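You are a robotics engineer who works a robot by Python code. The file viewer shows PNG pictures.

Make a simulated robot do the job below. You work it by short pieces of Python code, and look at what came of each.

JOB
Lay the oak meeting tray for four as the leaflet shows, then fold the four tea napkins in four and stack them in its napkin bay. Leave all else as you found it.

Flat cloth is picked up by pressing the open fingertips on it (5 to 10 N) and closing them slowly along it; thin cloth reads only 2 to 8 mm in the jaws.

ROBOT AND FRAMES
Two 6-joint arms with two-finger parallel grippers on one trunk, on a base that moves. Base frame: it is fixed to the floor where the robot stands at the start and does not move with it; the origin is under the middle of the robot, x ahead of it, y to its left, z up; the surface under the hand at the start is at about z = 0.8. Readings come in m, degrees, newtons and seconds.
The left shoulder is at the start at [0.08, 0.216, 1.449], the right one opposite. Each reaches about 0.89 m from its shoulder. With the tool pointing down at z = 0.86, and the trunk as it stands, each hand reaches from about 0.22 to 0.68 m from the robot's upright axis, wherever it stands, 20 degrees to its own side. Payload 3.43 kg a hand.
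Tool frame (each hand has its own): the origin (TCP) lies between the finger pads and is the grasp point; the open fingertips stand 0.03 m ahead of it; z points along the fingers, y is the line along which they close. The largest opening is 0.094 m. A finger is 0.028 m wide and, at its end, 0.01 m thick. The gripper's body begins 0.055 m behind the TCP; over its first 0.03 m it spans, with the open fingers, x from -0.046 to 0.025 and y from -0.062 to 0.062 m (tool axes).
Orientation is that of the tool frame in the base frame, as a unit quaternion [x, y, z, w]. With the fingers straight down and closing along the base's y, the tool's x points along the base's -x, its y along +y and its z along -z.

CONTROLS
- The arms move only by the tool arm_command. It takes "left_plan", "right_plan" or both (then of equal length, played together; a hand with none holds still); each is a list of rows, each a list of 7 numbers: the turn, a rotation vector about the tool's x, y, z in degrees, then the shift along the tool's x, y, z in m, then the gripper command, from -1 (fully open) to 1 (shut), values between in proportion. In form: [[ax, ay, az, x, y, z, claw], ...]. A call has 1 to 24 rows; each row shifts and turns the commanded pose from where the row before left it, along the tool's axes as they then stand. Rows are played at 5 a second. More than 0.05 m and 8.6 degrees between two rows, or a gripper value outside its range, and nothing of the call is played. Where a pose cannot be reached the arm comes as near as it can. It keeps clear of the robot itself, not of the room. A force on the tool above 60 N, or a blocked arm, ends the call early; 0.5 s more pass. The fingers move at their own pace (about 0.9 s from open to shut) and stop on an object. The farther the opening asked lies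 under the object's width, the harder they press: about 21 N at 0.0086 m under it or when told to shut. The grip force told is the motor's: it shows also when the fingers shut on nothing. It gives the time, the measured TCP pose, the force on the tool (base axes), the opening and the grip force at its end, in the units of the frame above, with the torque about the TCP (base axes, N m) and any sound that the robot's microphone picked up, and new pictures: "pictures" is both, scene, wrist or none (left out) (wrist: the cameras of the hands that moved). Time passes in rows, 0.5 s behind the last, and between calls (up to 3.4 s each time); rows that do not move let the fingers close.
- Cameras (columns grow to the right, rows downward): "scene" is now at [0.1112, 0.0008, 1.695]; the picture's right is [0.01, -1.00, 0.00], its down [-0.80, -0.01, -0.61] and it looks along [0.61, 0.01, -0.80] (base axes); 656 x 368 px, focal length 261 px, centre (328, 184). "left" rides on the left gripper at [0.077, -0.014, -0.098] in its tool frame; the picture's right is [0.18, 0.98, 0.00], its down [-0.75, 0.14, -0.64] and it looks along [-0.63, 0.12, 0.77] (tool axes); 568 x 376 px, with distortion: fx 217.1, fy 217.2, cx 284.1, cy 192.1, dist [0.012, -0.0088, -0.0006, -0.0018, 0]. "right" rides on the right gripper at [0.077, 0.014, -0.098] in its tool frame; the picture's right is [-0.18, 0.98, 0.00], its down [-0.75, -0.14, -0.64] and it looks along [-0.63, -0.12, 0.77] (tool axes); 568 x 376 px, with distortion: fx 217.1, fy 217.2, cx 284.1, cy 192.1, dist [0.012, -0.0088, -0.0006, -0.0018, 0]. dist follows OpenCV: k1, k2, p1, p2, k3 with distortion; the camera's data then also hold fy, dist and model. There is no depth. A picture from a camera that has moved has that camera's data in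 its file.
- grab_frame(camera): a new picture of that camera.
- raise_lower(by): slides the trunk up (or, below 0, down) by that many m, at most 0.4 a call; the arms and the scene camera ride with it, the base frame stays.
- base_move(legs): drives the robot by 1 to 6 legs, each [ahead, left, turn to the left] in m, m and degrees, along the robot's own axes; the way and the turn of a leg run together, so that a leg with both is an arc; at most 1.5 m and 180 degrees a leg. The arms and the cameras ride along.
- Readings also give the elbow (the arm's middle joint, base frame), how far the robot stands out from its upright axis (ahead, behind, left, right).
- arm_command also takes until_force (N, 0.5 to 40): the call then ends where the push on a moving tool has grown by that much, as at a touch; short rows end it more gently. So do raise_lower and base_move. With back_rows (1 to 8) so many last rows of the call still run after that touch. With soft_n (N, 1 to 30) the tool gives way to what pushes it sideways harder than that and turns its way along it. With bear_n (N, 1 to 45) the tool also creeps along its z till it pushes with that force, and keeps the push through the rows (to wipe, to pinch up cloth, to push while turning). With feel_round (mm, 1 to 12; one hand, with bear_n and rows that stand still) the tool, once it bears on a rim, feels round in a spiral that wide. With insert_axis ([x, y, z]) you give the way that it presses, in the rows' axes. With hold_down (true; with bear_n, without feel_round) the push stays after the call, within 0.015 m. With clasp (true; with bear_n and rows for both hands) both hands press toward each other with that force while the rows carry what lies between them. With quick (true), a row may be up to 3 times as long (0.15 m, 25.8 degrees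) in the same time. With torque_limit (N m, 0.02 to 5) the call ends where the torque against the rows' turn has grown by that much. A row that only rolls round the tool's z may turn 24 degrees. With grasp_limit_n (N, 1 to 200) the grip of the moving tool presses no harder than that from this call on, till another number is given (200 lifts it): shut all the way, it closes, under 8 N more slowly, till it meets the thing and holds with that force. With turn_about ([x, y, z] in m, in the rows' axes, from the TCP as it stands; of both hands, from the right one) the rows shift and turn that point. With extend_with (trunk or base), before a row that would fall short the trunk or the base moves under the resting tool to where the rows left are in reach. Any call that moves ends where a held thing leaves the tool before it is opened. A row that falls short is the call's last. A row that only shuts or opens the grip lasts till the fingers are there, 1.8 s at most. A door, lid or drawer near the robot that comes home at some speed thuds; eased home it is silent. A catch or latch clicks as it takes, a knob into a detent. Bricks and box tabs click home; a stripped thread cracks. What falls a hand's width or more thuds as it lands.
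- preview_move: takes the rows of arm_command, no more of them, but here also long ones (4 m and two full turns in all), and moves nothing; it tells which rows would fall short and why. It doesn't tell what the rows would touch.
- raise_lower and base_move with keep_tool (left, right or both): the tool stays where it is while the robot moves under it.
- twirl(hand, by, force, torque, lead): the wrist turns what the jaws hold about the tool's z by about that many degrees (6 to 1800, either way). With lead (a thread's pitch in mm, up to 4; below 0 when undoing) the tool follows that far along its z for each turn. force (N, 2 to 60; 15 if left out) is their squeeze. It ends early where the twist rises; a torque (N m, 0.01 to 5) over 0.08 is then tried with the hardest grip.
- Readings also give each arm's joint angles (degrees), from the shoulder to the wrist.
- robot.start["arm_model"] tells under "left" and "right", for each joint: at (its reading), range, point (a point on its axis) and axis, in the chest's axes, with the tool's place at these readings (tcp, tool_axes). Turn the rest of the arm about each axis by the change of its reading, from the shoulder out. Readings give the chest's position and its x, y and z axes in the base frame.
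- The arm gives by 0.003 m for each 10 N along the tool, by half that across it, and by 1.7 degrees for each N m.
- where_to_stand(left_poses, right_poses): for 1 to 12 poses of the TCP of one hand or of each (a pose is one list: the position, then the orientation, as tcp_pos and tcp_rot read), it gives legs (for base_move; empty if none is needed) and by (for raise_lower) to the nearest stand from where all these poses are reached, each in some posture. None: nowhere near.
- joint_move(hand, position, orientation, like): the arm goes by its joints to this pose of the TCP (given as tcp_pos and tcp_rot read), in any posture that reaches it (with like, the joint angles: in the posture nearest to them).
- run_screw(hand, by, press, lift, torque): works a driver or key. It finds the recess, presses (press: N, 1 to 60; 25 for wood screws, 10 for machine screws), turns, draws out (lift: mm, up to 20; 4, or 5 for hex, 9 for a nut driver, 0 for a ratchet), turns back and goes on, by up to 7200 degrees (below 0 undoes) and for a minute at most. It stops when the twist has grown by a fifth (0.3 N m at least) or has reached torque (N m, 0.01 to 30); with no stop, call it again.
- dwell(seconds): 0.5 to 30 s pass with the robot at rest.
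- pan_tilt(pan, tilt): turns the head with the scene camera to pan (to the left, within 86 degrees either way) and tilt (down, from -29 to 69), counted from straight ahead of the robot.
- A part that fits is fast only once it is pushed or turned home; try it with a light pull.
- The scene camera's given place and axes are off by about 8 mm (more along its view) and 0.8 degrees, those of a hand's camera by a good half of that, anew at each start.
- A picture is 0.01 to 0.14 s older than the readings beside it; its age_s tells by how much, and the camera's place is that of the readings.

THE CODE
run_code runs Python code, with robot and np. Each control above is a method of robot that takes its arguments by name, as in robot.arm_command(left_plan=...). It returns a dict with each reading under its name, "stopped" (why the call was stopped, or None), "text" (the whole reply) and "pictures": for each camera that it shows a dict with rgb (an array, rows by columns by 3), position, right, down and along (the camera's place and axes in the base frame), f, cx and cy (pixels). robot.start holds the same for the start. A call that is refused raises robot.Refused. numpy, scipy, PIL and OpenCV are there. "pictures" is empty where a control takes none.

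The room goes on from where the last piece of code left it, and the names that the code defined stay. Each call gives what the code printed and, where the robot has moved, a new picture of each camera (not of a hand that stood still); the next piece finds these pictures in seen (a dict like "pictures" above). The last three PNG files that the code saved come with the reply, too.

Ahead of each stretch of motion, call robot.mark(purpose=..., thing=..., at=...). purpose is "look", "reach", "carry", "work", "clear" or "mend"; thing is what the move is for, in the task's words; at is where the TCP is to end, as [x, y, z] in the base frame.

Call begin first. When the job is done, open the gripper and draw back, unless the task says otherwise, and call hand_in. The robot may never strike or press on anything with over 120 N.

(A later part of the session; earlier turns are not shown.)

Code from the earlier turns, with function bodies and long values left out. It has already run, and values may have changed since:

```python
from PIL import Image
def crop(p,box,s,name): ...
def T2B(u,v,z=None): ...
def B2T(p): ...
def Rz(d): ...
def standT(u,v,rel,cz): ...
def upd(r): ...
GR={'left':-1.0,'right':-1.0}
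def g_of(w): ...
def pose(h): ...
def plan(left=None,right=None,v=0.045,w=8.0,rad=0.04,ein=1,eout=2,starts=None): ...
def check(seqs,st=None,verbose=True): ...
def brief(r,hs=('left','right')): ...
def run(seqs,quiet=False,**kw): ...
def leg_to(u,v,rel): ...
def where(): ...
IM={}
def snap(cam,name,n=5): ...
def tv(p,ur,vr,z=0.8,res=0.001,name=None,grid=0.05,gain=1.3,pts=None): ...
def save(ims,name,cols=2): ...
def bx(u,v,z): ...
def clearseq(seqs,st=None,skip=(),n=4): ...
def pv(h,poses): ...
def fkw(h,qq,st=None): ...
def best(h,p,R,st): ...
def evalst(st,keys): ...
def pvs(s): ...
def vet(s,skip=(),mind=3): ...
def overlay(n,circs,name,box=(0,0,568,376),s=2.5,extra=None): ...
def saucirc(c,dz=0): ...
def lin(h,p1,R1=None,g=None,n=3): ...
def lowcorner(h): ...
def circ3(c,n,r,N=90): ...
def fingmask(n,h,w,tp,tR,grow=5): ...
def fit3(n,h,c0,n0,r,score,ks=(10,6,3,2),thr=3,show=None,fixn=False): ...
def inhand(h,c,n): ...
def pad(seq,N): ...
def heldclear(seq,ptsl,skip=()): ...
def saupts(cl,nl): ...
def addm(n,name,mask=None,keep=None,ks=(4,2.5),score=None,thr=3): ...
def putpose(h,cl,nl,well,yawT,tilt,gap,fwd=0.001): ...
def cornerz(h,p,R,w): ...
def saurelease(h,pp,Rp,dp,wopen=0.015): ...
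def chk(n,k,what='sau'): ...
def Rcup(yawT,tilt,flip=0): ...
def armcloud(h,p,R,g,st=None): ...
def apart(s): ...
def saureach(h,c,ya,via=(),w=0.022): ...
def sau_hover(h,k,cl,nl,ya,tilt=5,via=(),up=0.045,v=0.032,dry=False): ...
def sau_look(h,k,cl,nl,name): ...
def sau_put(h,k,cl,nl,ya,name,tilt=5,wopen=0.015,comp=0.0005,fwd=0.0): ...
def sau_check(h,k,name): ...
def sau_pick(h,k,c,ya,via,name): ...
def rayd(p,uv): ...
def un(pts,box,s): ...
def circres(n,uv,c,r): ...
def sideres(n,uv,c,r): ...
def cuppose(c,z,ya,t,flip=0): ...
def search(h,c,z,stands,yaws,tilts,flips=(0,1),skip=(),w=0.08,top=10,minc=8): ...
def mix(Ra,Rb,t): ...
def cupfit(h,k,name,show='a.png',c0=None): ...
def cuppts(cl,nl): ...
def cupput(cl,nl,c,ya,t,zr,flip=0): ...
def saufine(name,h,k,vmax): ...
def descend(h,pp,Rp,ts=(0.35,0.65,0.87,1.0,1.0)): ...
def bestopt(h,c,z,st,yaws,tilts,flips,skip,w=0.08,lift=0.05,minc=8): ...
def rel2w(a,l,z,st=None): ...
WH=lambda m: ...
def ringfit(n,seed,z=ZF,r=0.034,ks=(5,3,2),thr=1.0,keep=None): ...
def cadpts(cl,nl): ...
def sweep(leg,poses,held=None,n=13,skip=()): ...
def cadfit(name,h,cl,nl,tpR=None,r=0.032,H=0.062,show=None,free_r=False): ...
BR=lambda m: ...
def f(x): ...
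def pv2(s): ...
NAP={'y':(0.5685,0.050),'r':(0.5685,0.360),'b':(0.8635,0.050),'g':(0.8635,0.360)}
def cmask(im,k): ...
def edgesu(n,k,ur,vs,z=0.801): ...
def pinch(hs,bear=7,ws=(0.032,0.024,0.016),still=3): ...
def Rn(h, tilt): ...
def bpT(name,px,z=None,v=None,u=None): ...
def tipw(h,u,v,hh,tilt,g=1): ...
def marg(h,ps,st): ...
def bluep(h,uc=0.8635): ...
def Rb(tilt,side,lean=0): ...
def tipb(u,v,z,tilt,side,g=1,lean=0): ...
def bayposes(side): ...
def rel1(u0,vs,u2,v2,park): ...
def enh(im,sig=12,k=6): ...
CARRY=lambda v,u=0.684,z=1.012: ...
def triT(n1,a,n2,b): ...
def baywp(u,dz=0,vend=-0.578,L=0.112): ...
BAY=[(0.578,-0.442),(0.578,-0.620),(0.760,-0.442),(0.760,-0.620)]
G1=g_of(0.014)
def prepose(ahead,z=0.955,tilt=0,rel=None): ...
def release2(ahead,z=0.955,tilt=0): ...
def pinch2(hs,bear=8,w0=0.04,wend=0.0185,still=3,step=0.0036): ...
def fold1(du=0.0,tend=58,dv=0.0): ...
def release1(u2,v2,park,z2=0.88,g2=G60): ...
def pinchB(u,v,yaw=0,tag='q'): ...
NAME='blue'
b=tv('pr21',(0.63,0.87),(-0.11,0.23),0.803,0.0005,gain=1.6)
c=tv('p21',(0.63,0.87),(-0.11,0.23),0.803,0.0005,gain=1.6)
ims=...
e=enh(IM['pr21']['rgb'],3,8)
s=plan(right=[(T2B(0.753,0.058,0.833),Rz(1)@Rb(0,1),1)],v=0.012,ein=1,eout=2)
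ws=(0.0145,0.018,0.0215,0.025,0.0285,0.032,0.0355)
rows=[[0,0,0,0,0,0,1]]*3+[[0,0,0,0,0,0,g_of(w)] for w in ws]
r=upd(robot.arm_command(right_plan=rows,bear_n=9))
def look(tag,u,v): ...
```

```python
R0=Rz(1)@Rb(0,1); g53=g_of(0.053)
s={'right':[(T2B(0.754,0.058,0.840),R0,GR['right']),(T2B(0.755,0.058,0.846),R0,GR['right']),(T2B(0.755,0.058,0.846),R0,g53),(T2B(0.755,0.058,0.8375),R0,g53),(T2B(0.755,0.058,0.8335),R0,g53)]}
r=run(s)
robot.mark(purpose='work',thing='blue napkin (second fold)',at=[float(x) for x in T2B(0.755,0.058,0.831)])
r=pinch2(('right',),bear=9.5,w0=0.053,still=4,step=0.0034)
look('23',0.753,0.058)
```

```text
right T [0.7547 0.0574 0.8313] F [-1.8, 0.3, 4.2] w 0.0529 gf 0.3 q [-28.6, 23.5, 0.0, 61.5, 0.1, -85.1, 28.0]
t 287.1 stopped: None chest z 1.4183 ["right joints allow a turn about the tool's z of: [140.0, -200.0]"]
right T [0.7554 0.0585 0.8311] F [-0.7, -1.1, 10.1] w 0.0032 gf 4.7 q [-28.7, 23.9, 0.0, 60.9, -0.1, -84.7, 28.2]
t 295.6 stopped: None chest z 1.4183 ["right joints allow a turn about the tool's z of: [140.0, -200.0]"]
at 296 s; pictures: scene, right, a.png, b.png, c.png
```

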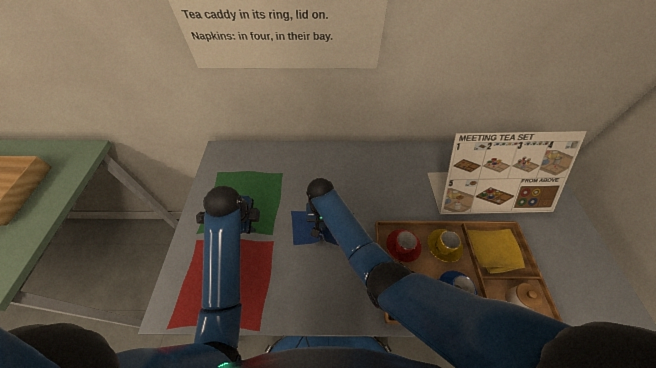

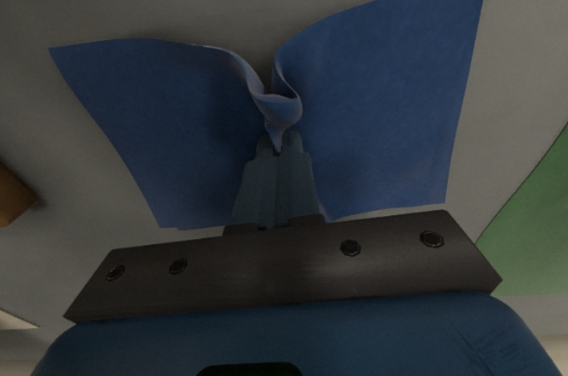

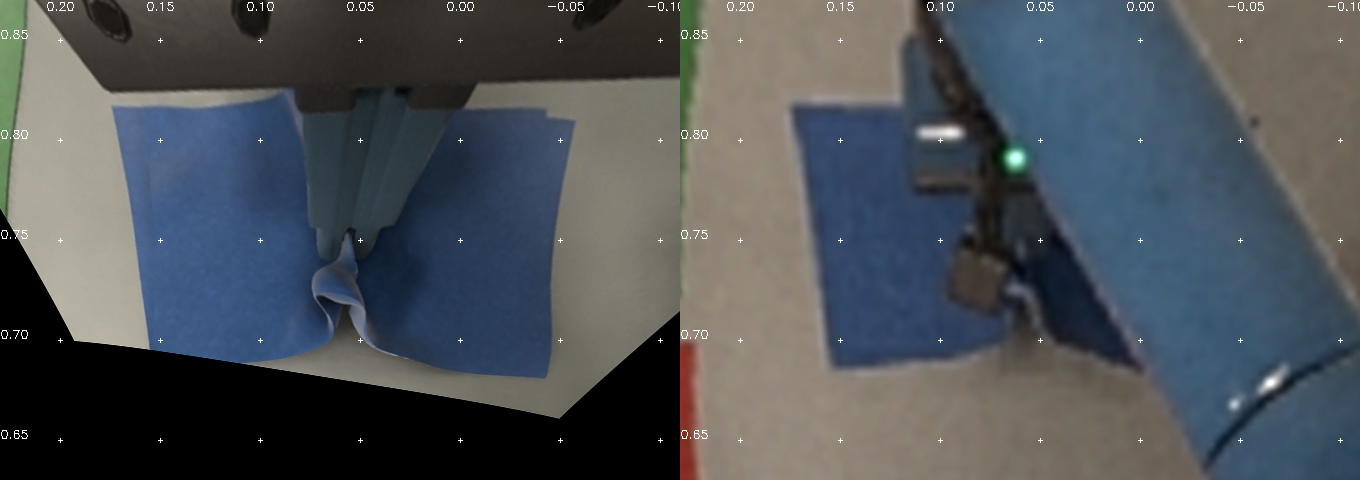

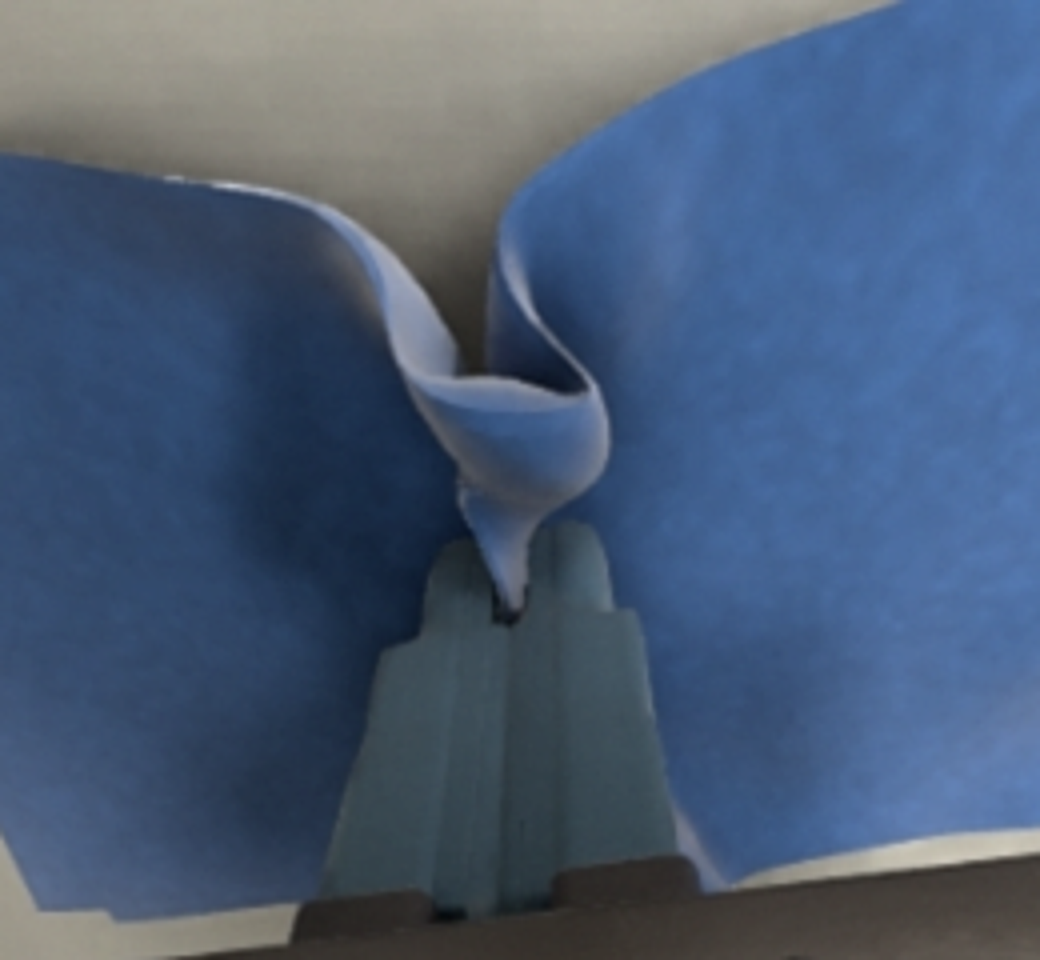

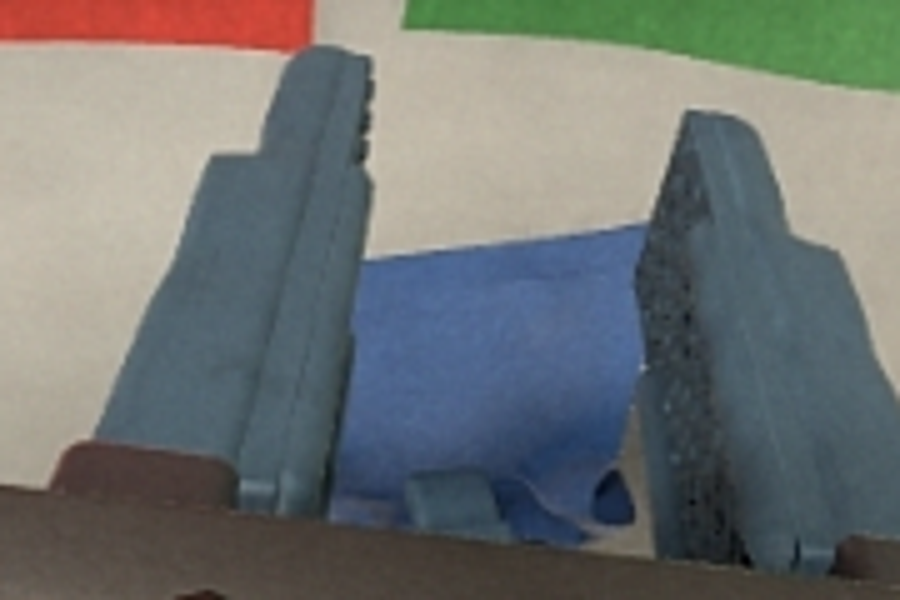

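```python
s=plan(right=[(T2B(0.755,0.058,0.875),Rb(2,1),1)],v=0.012,ein=1,eout=1)
r=run(s)
look('24',0.753,0.058)
```

```text
right T [0.7544 0.0565 0.8705] F [-1.1, -0.9, -1.0] w 0.0029 gf 4.3 q [-27.7, 21.9, 0.0, 71.1, 2.1, -92.4, 28.2]
t 297.1 stopped: None chest z 1.4182 ["right joints allow a turn about the tool's z of: [140.0, -200.0]"]
at 297 s; pictures: scene, right, a.png, b.png, c.png
```

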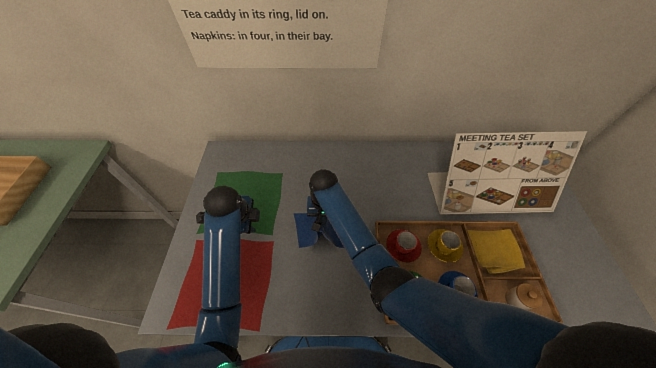

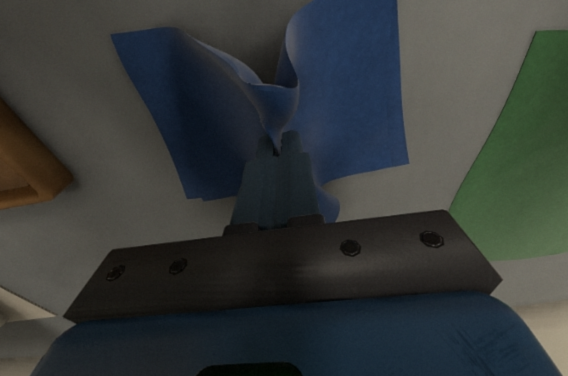

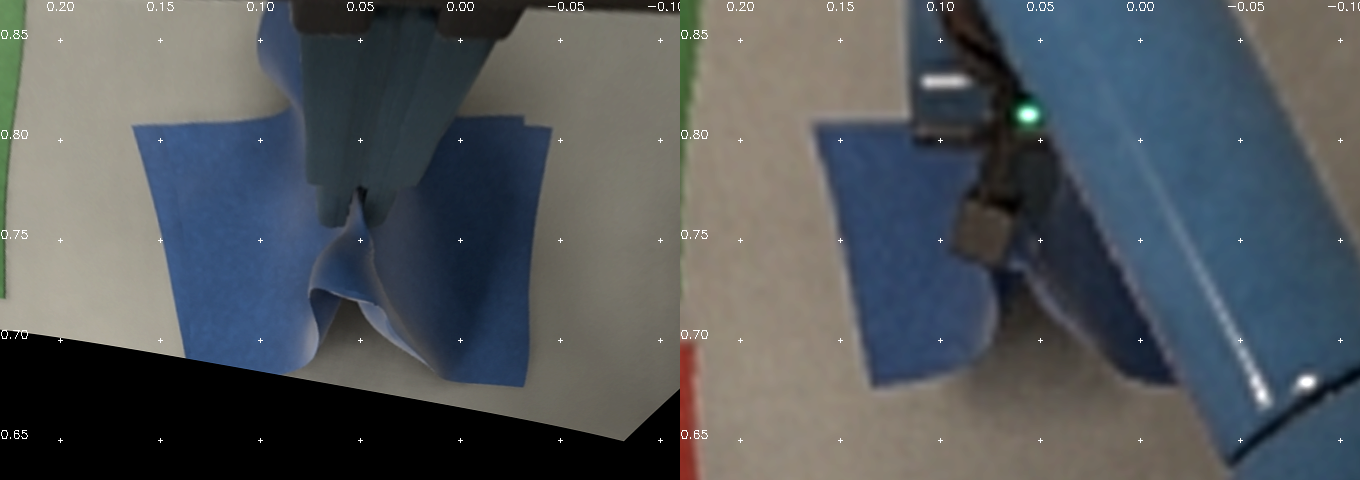

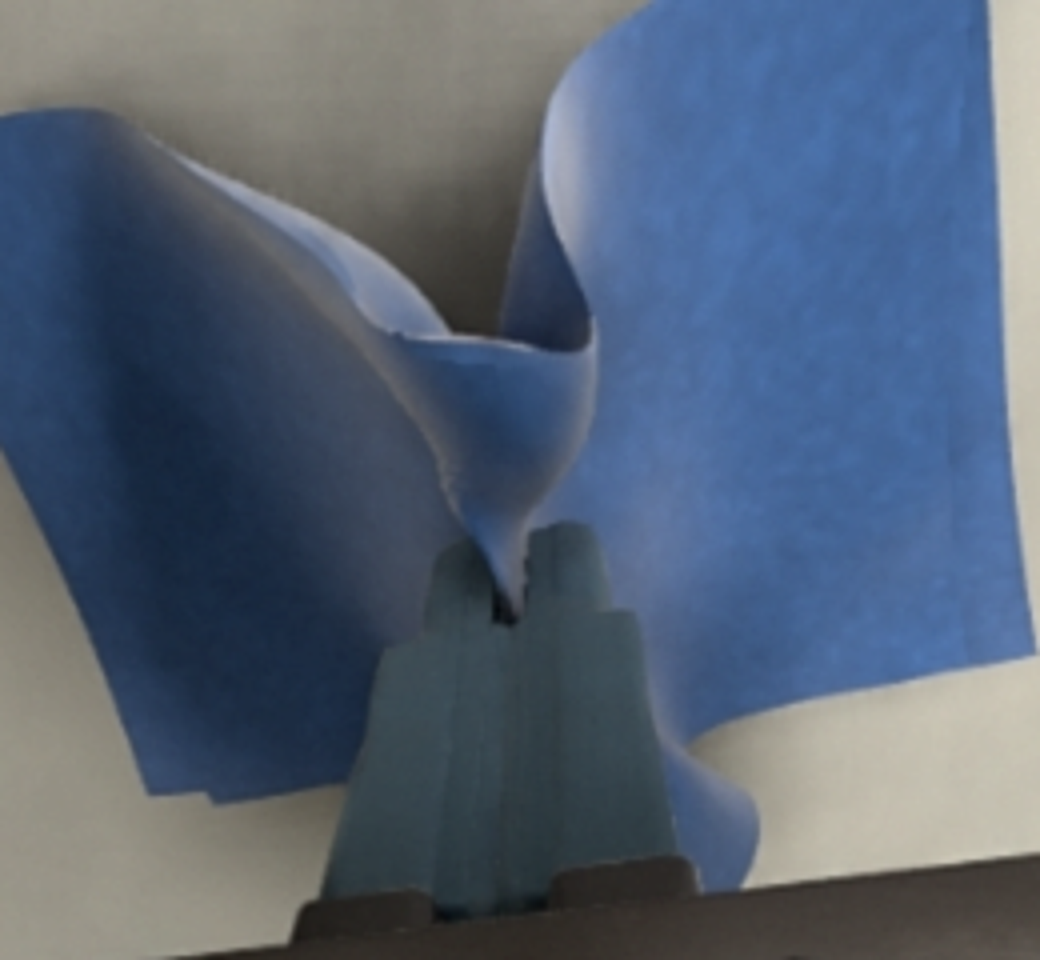

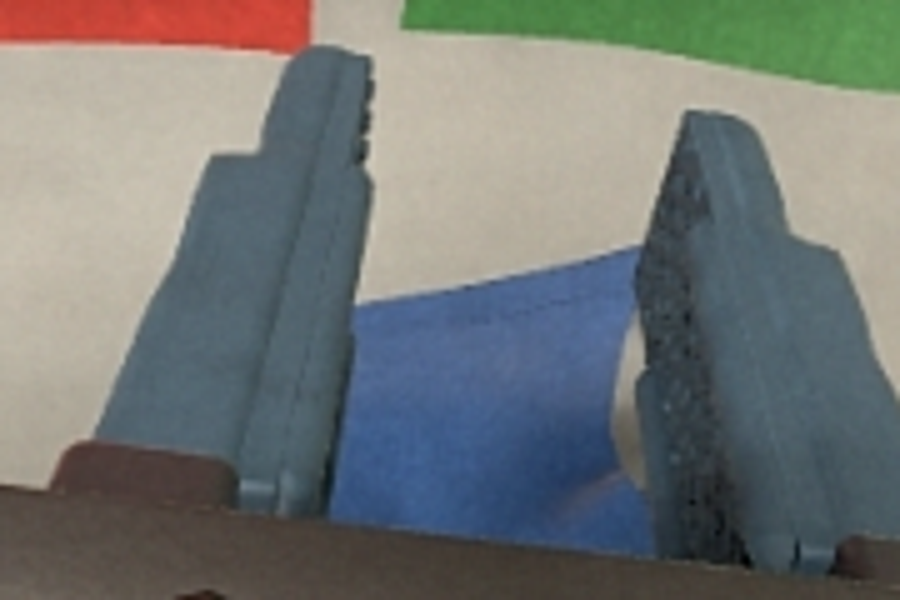

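```python
def liftB(u,v,ucar):
    s=plan(right=[tipb(u+0.003,v+0.002,0.925,10,1),tipb(ucar,v+0.003,1.012,25,1,lean=3)],v=0.025,w=5,rad=0.04,ein=1,eout=3)
    print(len(s['right'])); ok=check(s); apart(s); ok&=pv2(s)
    if ok:
        robot.mark(purpose='carry',thing=NAME+' napkin',at=[float(x) for x in T2B(0.669,-0.594,0.85)])
        r=run(s)
def lookhang(tag):
    snap('scene','p'+tag,4); snap('right','pr'+tag,4)
    crop(np.clip(IM['pr'+tag]['rgb']*1.8,0,255).astype(np.uint8),(150,0,400,220),4,'a.png')
    crop(np.clip(IM['p'+tag]['rgb']*1.8,0,255).astype(np.uint8),(280,140,400,240),8,'b.png')
liftB(0.755,0.058,0.803); lookhang('25')
```

```text
10
right rows 10 min margin 9.0 at 9 end q [ -17.   26.    0.   92.   24. -106.   26.] max dq 5.0 elbow z min 1.093
 hands apart mm 127 at 0
 preview every row is in reach
right T [0.8012 0.0483 1.039 ] F [-1.6, -0.3, -3.1] w 0.0029 gf 4.3 q [-16.7, 25.6, 0.0, 92.7, 23.7, -106.2, 26.1]
t 299.4 stopped: None chest z 1.4182 ["right joints allow a turn about the tool's z of: [140.0, -190.0]"]
at 300 s; pictures: scene, right, a.png, b.png
```

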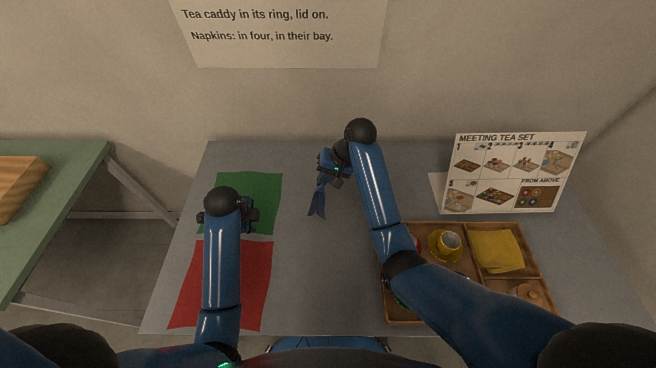

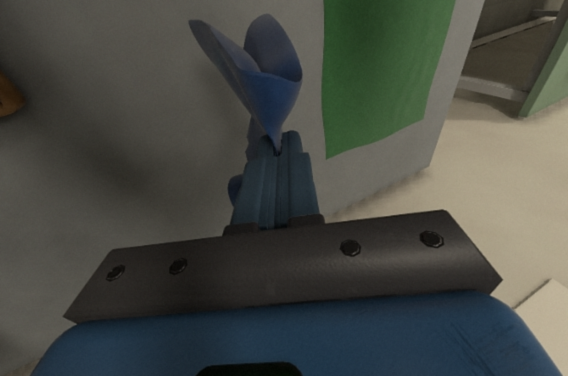

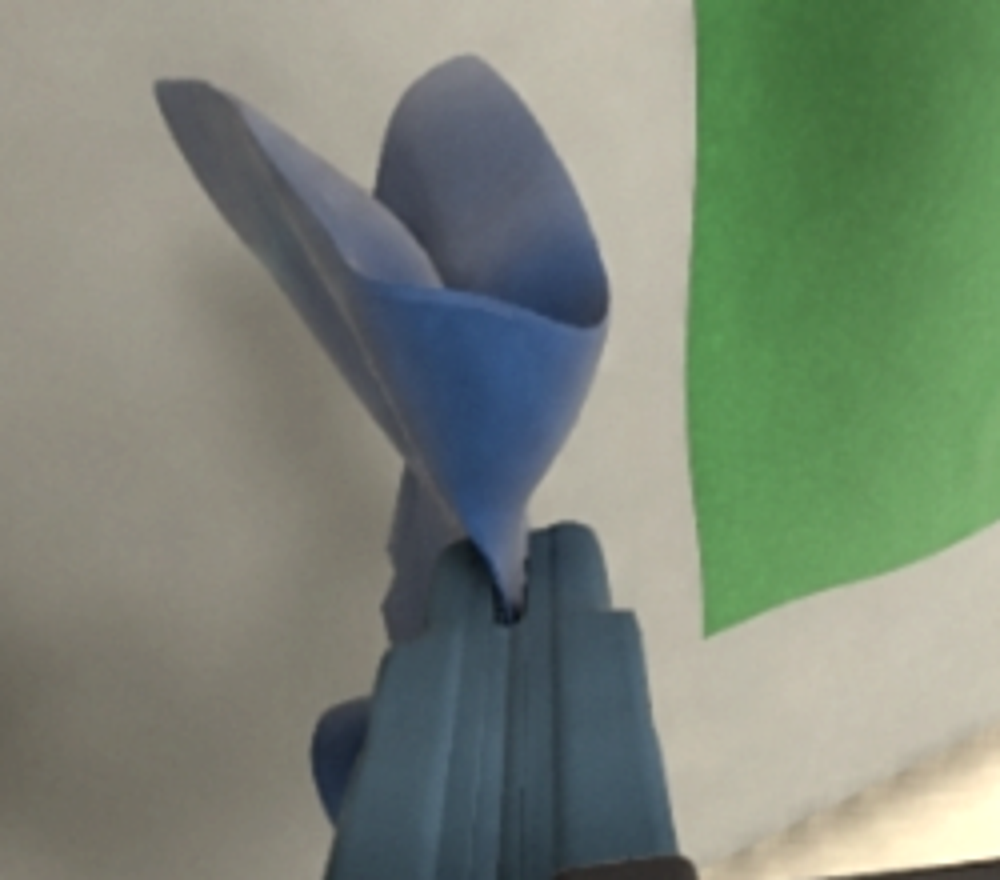

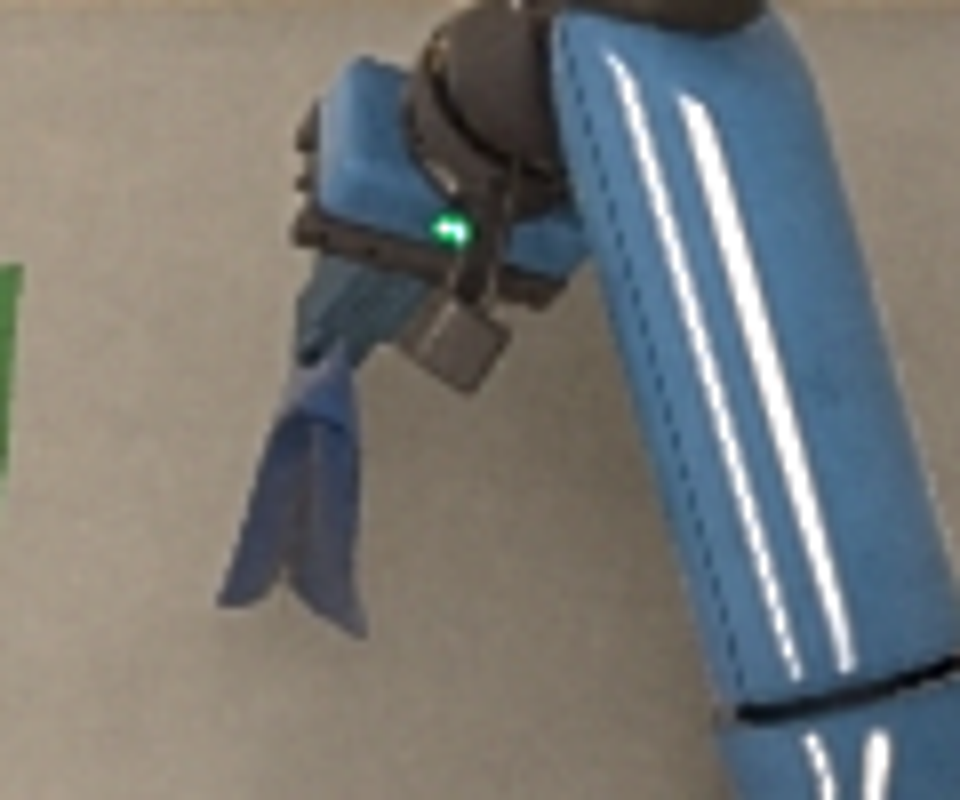

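```python
print('MR',triT('pr25',(188.8,20.5),'p25',(325.8,219.8)))
print('ML',triT('pr25',(267.5,13.8),'p25',(307.3,215.6)))
print('top R',triT('pr25',(240,70),'p25',(324,193.8)),'top L',triT('pr25',(301,80),'p25',(315,192.5)))
print('tip',B2T(pose('right')[0]+0.03*pose('right')[1][:,2]))
for z in (0.89,0.90): print(bpT('pr25',(246,158),z=z).round(3))
lg=leg_to(0.11,-0.41,0); print(lg)
sweep(lg,{h:pose(h) for h in ('left','right')})
```

```text
MR (array([0.731, 0.043, 0.903]), 2.5)
ML (array([0.737, 0.101, 0.921]), 2.3)
top R (array([0.747, 0.045, 1.033]), 2.7) top L (array([0.759, 0.073, 1.024]), 2.5)
tip [0.80263423 0.06093123 1.01181168]
[0.87  0.054 0.89 ]
[0.864 0.052 0.9  ]
[-0.1345764492666403, -0.44313629927633724, -0.5]
[((45, 'fing', 'cup_g'), 'left', np.float64(1.0)), ((54, 'fing', 'cup_g'), 'left', np.float64(0.92)), ((82, 'fing', 'cup_g'), 'left', np.float64(0.83)), ((101, 'fing', 'tleft'), 'left', np.float64(0.75)), ((117, 'fing', 'cup_y'), 'right', np.float64(0.75))]
at 300 s; pictures: none, as the robot has not moved
```

```python
r=upd(robot.base_move(legs=[lg])); brief(r); where()
snap('scene','p26',4); snap('right','pr26',6)
a=tv('pr26',(0.54,0.80),(-0.66,-0.38),0.81,0.0005,pts=BAY); b=tv('p26',(0.54,0.80),(-0.66,-0.38),0.81,0.0005,pts=BAY); save([a,b],'a.png')
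crop(np.clip(IM['pr26']['rgb']*1.5,0,255).astype(np.uint8),(0,0,330,230),3.5,'b.png')
s=plan(right=baywp(0.670,dz=0.009,vend=-0.575,L=0.108),v=0.016,w=4,rad=0.02,ein=1,eout=2)
check(s); clearseq(s,n=6); pv2(s)
```

```text
left T [ 0.571  -0.1821  0.9595] F [0.2, -1.1, -1.2] w 0.0393 gf 0.1 q [3.0, -2.3, 0.0, 117.8, 0.8, -100.3, -93.3]
right T [ 0.6688 -0.4048  1.0391] F [1.0, -2.1, -1.6] w 0.0029 gf 4.5 q [-16.7, 25.6, 0.0, 92.7, 23.7, -106.2, 26.1]
t 303.4 stopped: None chest z 1.4182 []
robot T [ 0.111 -0.412] rel -0.2 chest [0.2548, -0.3424, 1.4182] out [0.6, 0.38, 0.34, 0.36]
right rows 19 min margin 9.2 at 0 end q [ 11.  25.   0.  55.  39. -89. -16.] max dq 4.0 elbow z min 1.091
 clear right [(13, 'fing', 'tfloor', 18), (18, 'fing', 'tright', 18), (22, 'fing', 'table', 18), (49, 'body', 'tright', 18), (63, 'body', 'table', 18), (66, 'body', 'tfar', 17)]
 preview every row is in reach
at 305 s; pictures: scene, right, left, a.png, b.png
```

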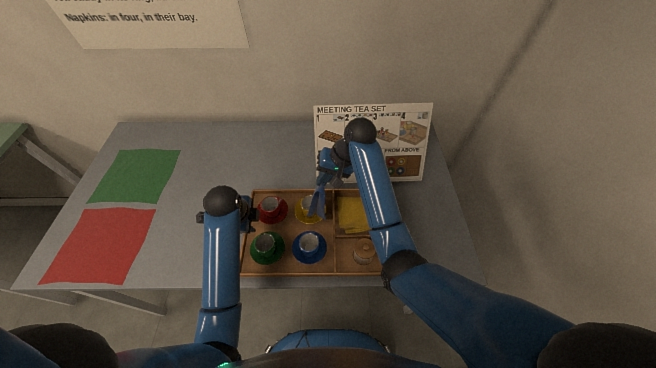

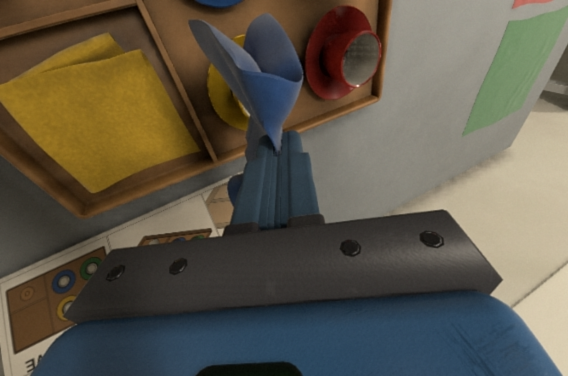

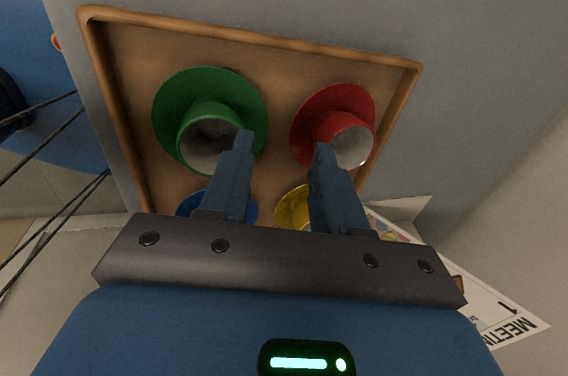

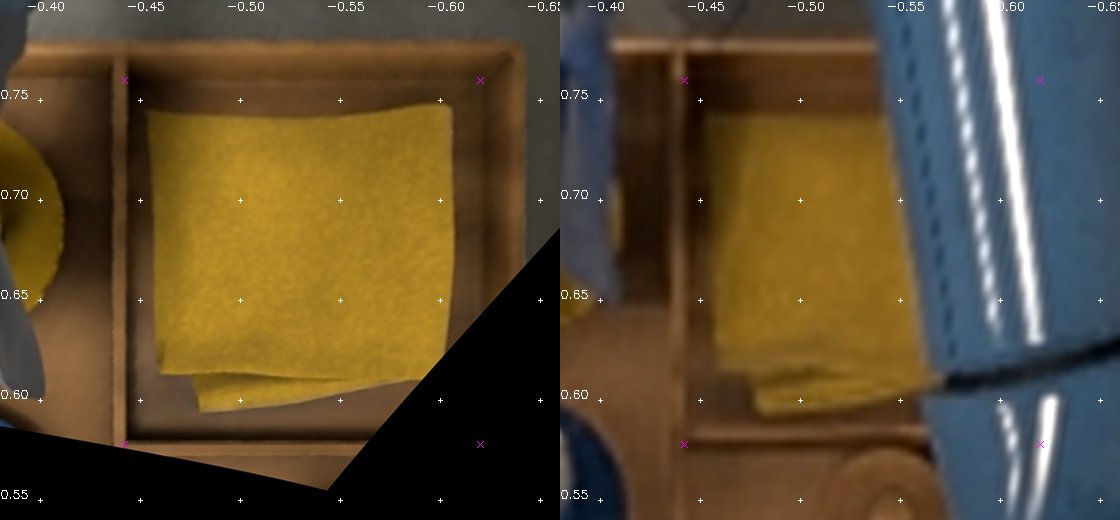

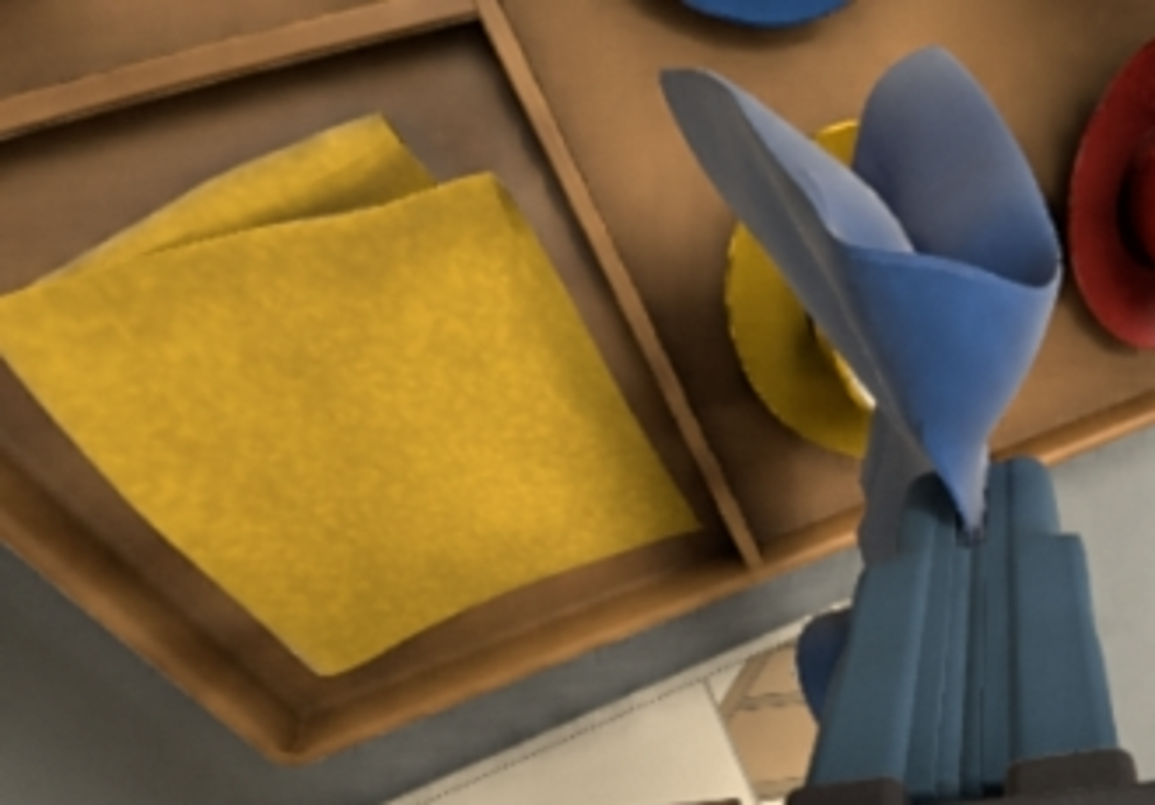

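```python
def lookbay(tag,z=0.815):
    snap('scene','p'+tag,5); snap('right','pr'+tag,6)
    a=tv('pr'+tag,(0.54,0.80),(-0.66,-0.38),z,0.0005,pts=BAY,gain=1.6); b=tv('p'+tag,(0.54,0.80),(-0.66,-0.38),z,0.0005,pts=BAY,gain=1.6); save([a,b],'a.png')
    crop(np.clip(IM['pr'+tag]['rgb']*1.9,0,255).astype(np.uint8),(120,0,520,240),3,'b.png')
robot.mark(purpose='carry',thing='blue napkin',at=[float(x) for x in s['right'][-1][0]])
r=run(s); lookbay('27')
```

```text
right T [ 0.67   -0.5959  0.8509] F [-0.1, 0.9, -2.8] w 0.0029 gf 4.4 q [11.2, 25.0, 0.0, 53.9, 39.1, -89.0, -16.0]
t 309.3 stopped: None chest z 1.4182 ["right joints allow a turn about the tool's z of: [180.0, -150.0]"]
at 310 s; pictures: scene, right, a.png, b.png
```

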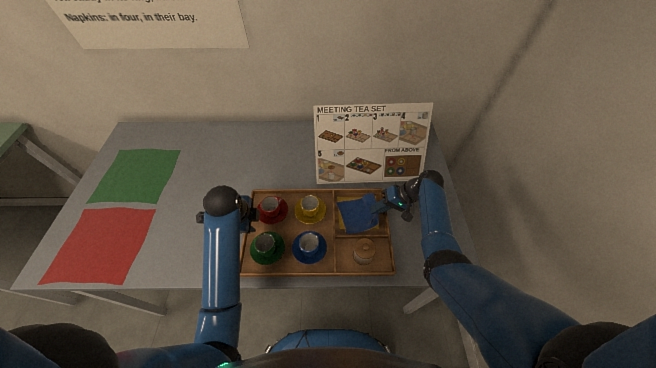

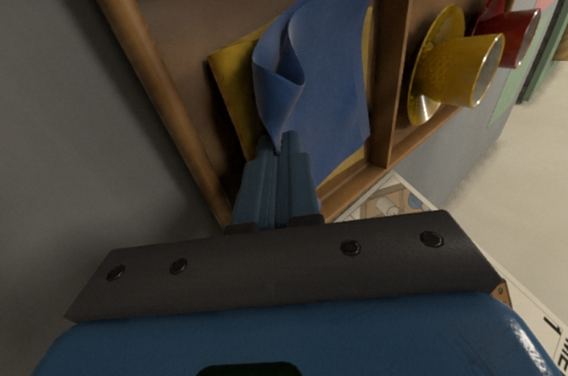

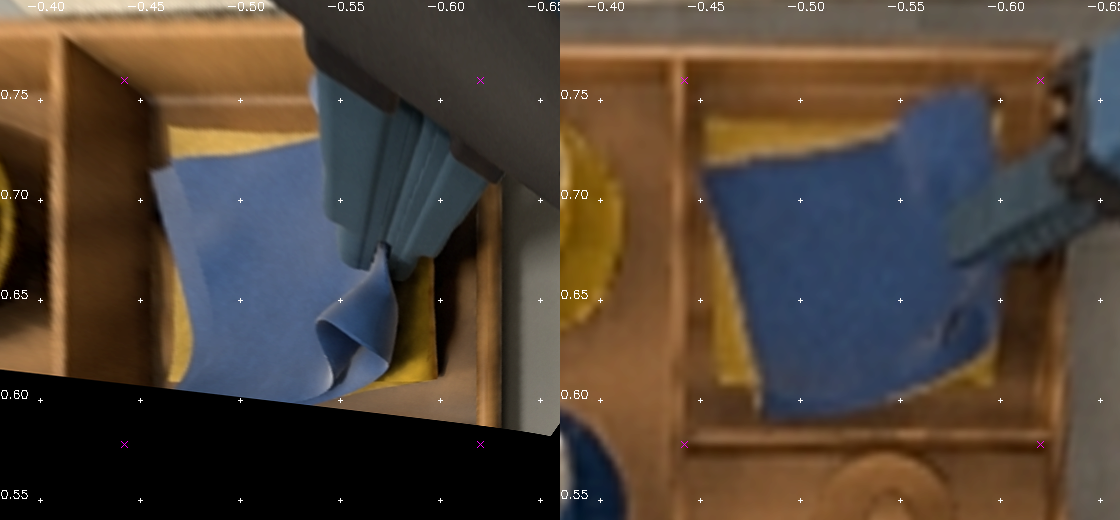

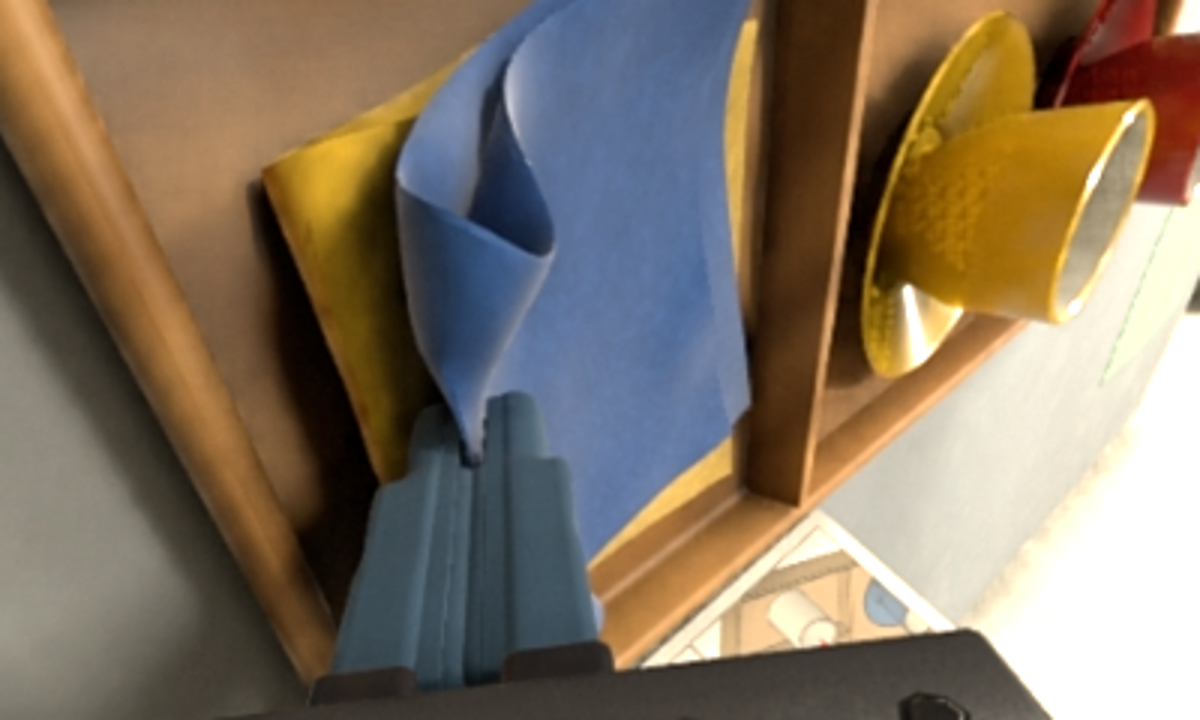

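```python
p,R=pose('right'); d=-R[:,2]
s={'right':[(p,R,G1),(p+0.012*d,R,G1),(p+0.028*d,R,G1),(p+0.045*d+[0,0,0.004],R,G1),(p+0.055*d+[0,0,0.012],R,G1)]}
robot.mark(purpose='clear',thing='blue napkin',at=[float(x) for x in s['right'][-1][0]])
r=run(s); lookbay('28')
crop(np.clip(IM['p28']['rgb']*1.7,0,255).astype(np.uint8),(325,180,405,245),12,'c.png')
```

```text
right T [ 0.6695 -0.6315  0.9052] F [-0.1, 0.1, -2.3] w 0.0141 gf 0.1 q [15.2, 24.1, 0.0, 65.3, 39.0, -99.7, -12.4]
t 311.4 stopped: None chest z 1.4182 ["right joints allow a turn about the tool's z of: [180.0, -160.0]"]
at 311 s; pictures: scene, right, a.png, b.png, c.png
```

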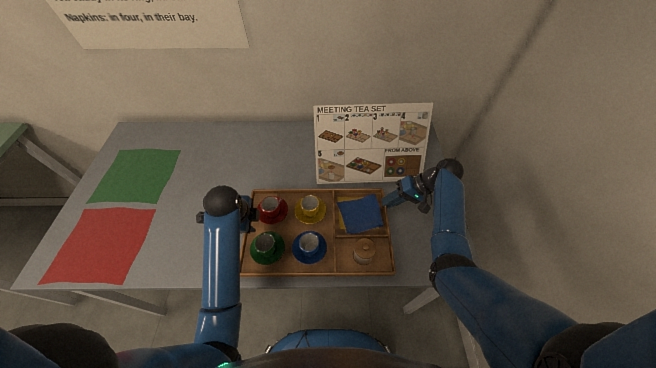

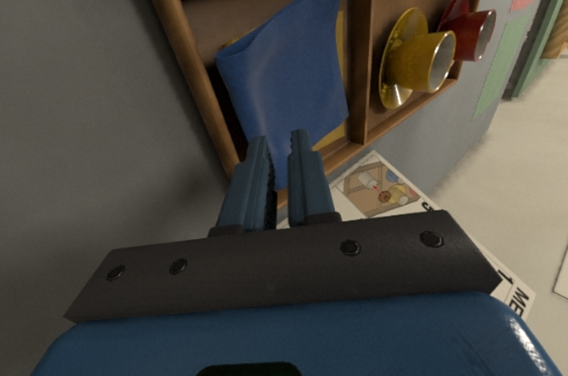

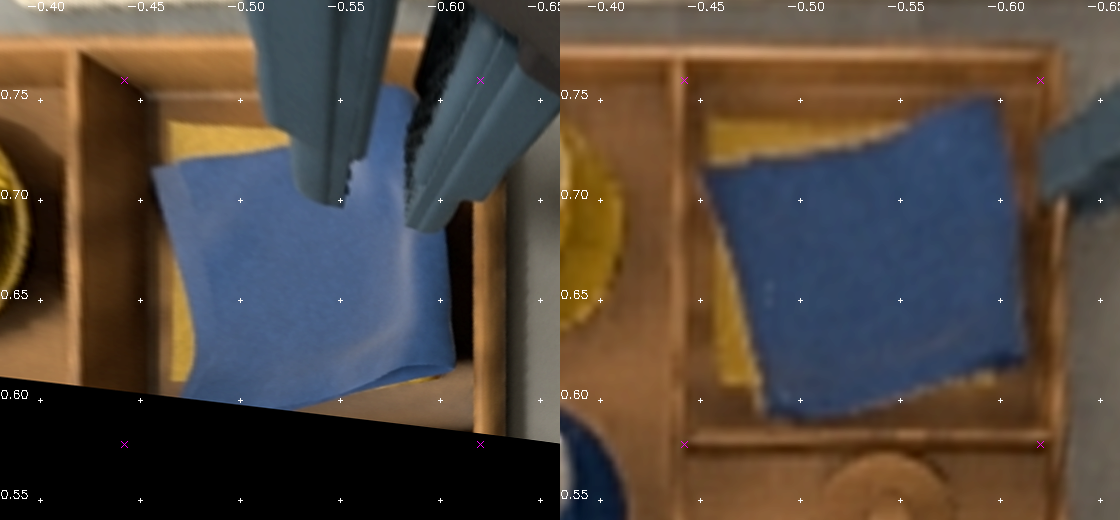

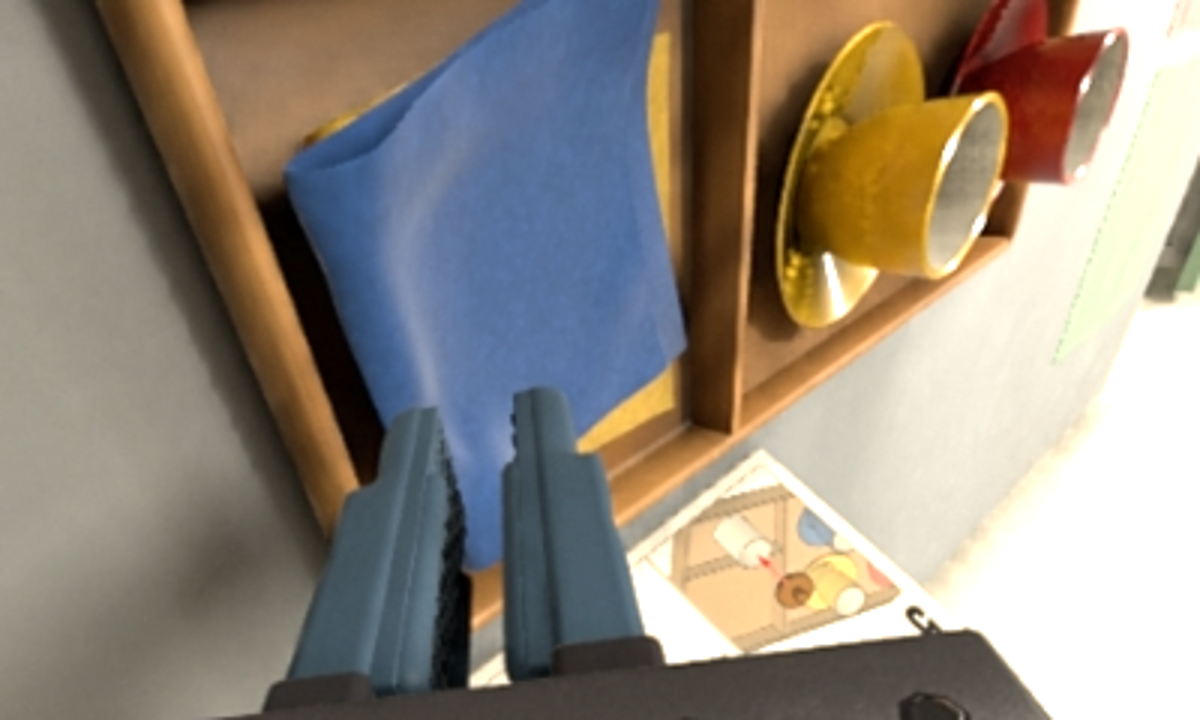

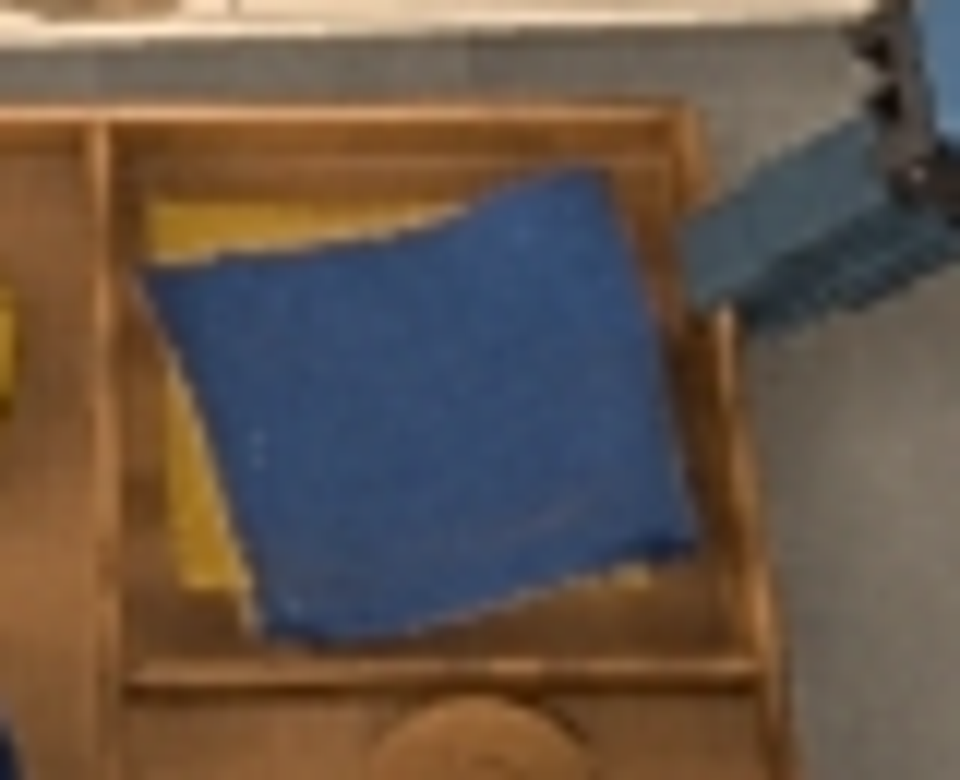

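```python
print('near fold corner',triT('pr28',(216,57.3),'p28',(383.1,225.4)))
print('far-left corner',triT('pr28',(348.5,116.5),'p28',(336.7,202.3)))
print('far fold corner',triT('pr28',(279,189),'p28',(375,194.3)))
print(NAP)
# stands for the left column
def f1poses(h,uc,vc,du=0,tend=58): 
    v=vc+(0.102 if h=='left' else -0.108)
    return [tipw(h,u,v,hh,t) for u,hh,t in [(uc,0.125,0),(uc,0.0,0),(uc+du,0.141,14),(uc+du-0.1,0.072,0.7*tend),(uc+du-0.158,0.016,tend),(uc+du-0.186,0.029,tend-4)]]
for nm,uc,du,us in (('red',0.5685,0.12,(0.05,0.08,0.11)),('red',0.5685,0.09,(0.02,0.05,0.08)),('green',0.8635,0,(0.245,))):
    for u in us:
        print(nm,du,u,[(v,round(marg('left',f1poses('left',uc,0.36,du),standT(u,v,0,1.418))),round(marg('right',f1poses('right',uc,0.36,du),standT(u,v,0,1.418)))) for v in (0.35,0.31,0.27,0.22)])
```

```text
near fold corner (array([ 0.615, -0.611,  0.825]), 1.9)
far-left corner (array([ 0.718, -0.453,  0.812]), 2.7)
far fold corner (array([ 0.735, -0.595,  0.837]), 0.6)
{'y': (0.5685, 0.05), 'r': (0.5685, 0.36), 'b': (0.8635, 0.05), 'g': (0.8635, 0.36)}
red 0.12 0.05 [(0.35, 4, 5), (0.31, 4, 5), (0.27, 4, 7), (0.22, 4, 4)]
red 0.12 0.08 [(0.35, 2, 3), (0.31, 2, 3), (0.27, 2, 5), (0.22, 2, -5)]
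red 0.12 0.11 [(0.35, 1, 1), (0.31, 1, 2), (0.27, 0, -14), (0.22, -2, -21)]
red 0.09 0.02 [(0.35, 7, 7), (0.31, 6, 8), (0.27, 6, 9), (0.22, 6, 4)]
red 0.09 0.05 [(0.35, 4, 5), (0.31, 4, 5), (0.27, 4, 6), (0.22, 4, -5)]
red 0.09 0.08 [(0.35, 2, 3), (0.31, 2, 3), (0.27, 0, -14), (0.22, -2, -21)]
green 0 0.245 [(0.35, 10, 11), (0.31, 7, 5), (0.27, 5, -99), (0.22, 5, -99)]
at 311 s; pictures: none, as the robot has not moved
```

```python
Gc=g_of(0.013)
wp=[tipb(0.715,-0.588,0.862,26,1,g=G1),tipb(0.722,-0.584,0.840,22,1,g=G1),tipb(0.722,-0.584,0.8145,22,1,g=G1)]
s=plan(right=wp,v=0.018,w=6,rad=0.015,ein=1,eout=2)
s2=plan(right=[tipb(0.720,-0.586,0.875,20,1,g=G1)],v=0.025,ein=1,eout=1,starts={'right':s['right'][-1]})
s={'right':s['right']+[s['right'][-1]]+s2['right']}
print(len(s['right'])); ok=check(s); clearseq(s,n=5); ok&=pv2(s)
if ok:
    robot.mark(purpose='work',thing='blue napkin (press its fold flat)',at=[float(x) for x in wp[-1][0]])
    r=run(s); lookbay('29')
    crop(np.clip(IM['p29']['rgb']*1.7,0,255).astype(np.uint8),(325,180,405,245),12,'c.png')
```

```text
13
right rows 13 min margin 16.6 at 0 end q [  4.  30.   0.  62.  20. -93.  -3.] max dq 6.0 elbow z min 1.105
 clear right [(-1, 'fing', 'tfloor', 7), (5, 'fing', 'tright', 7), (8, 'fing', 'table', 7), (24, 'fing', 'tfar', 5), (53, 'body', 'tfar', 7)]
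 preview every row is in reach
right T [ 0.7191 -0.5956  0.9039] F [-1.2, -0.3, -2.6] w 0.0141 gf 0.1 q [3.6, 29.5, 0.0, 62.8, 20.1, -93.1, -2.9]
t 314.5 stopped: None chest z 1.4182 ["right joints allow a turn about the tool's z of: [170.0, -170.0]"]
at 314 s; pictures: scene, right, a.png, b.png, c.png
```

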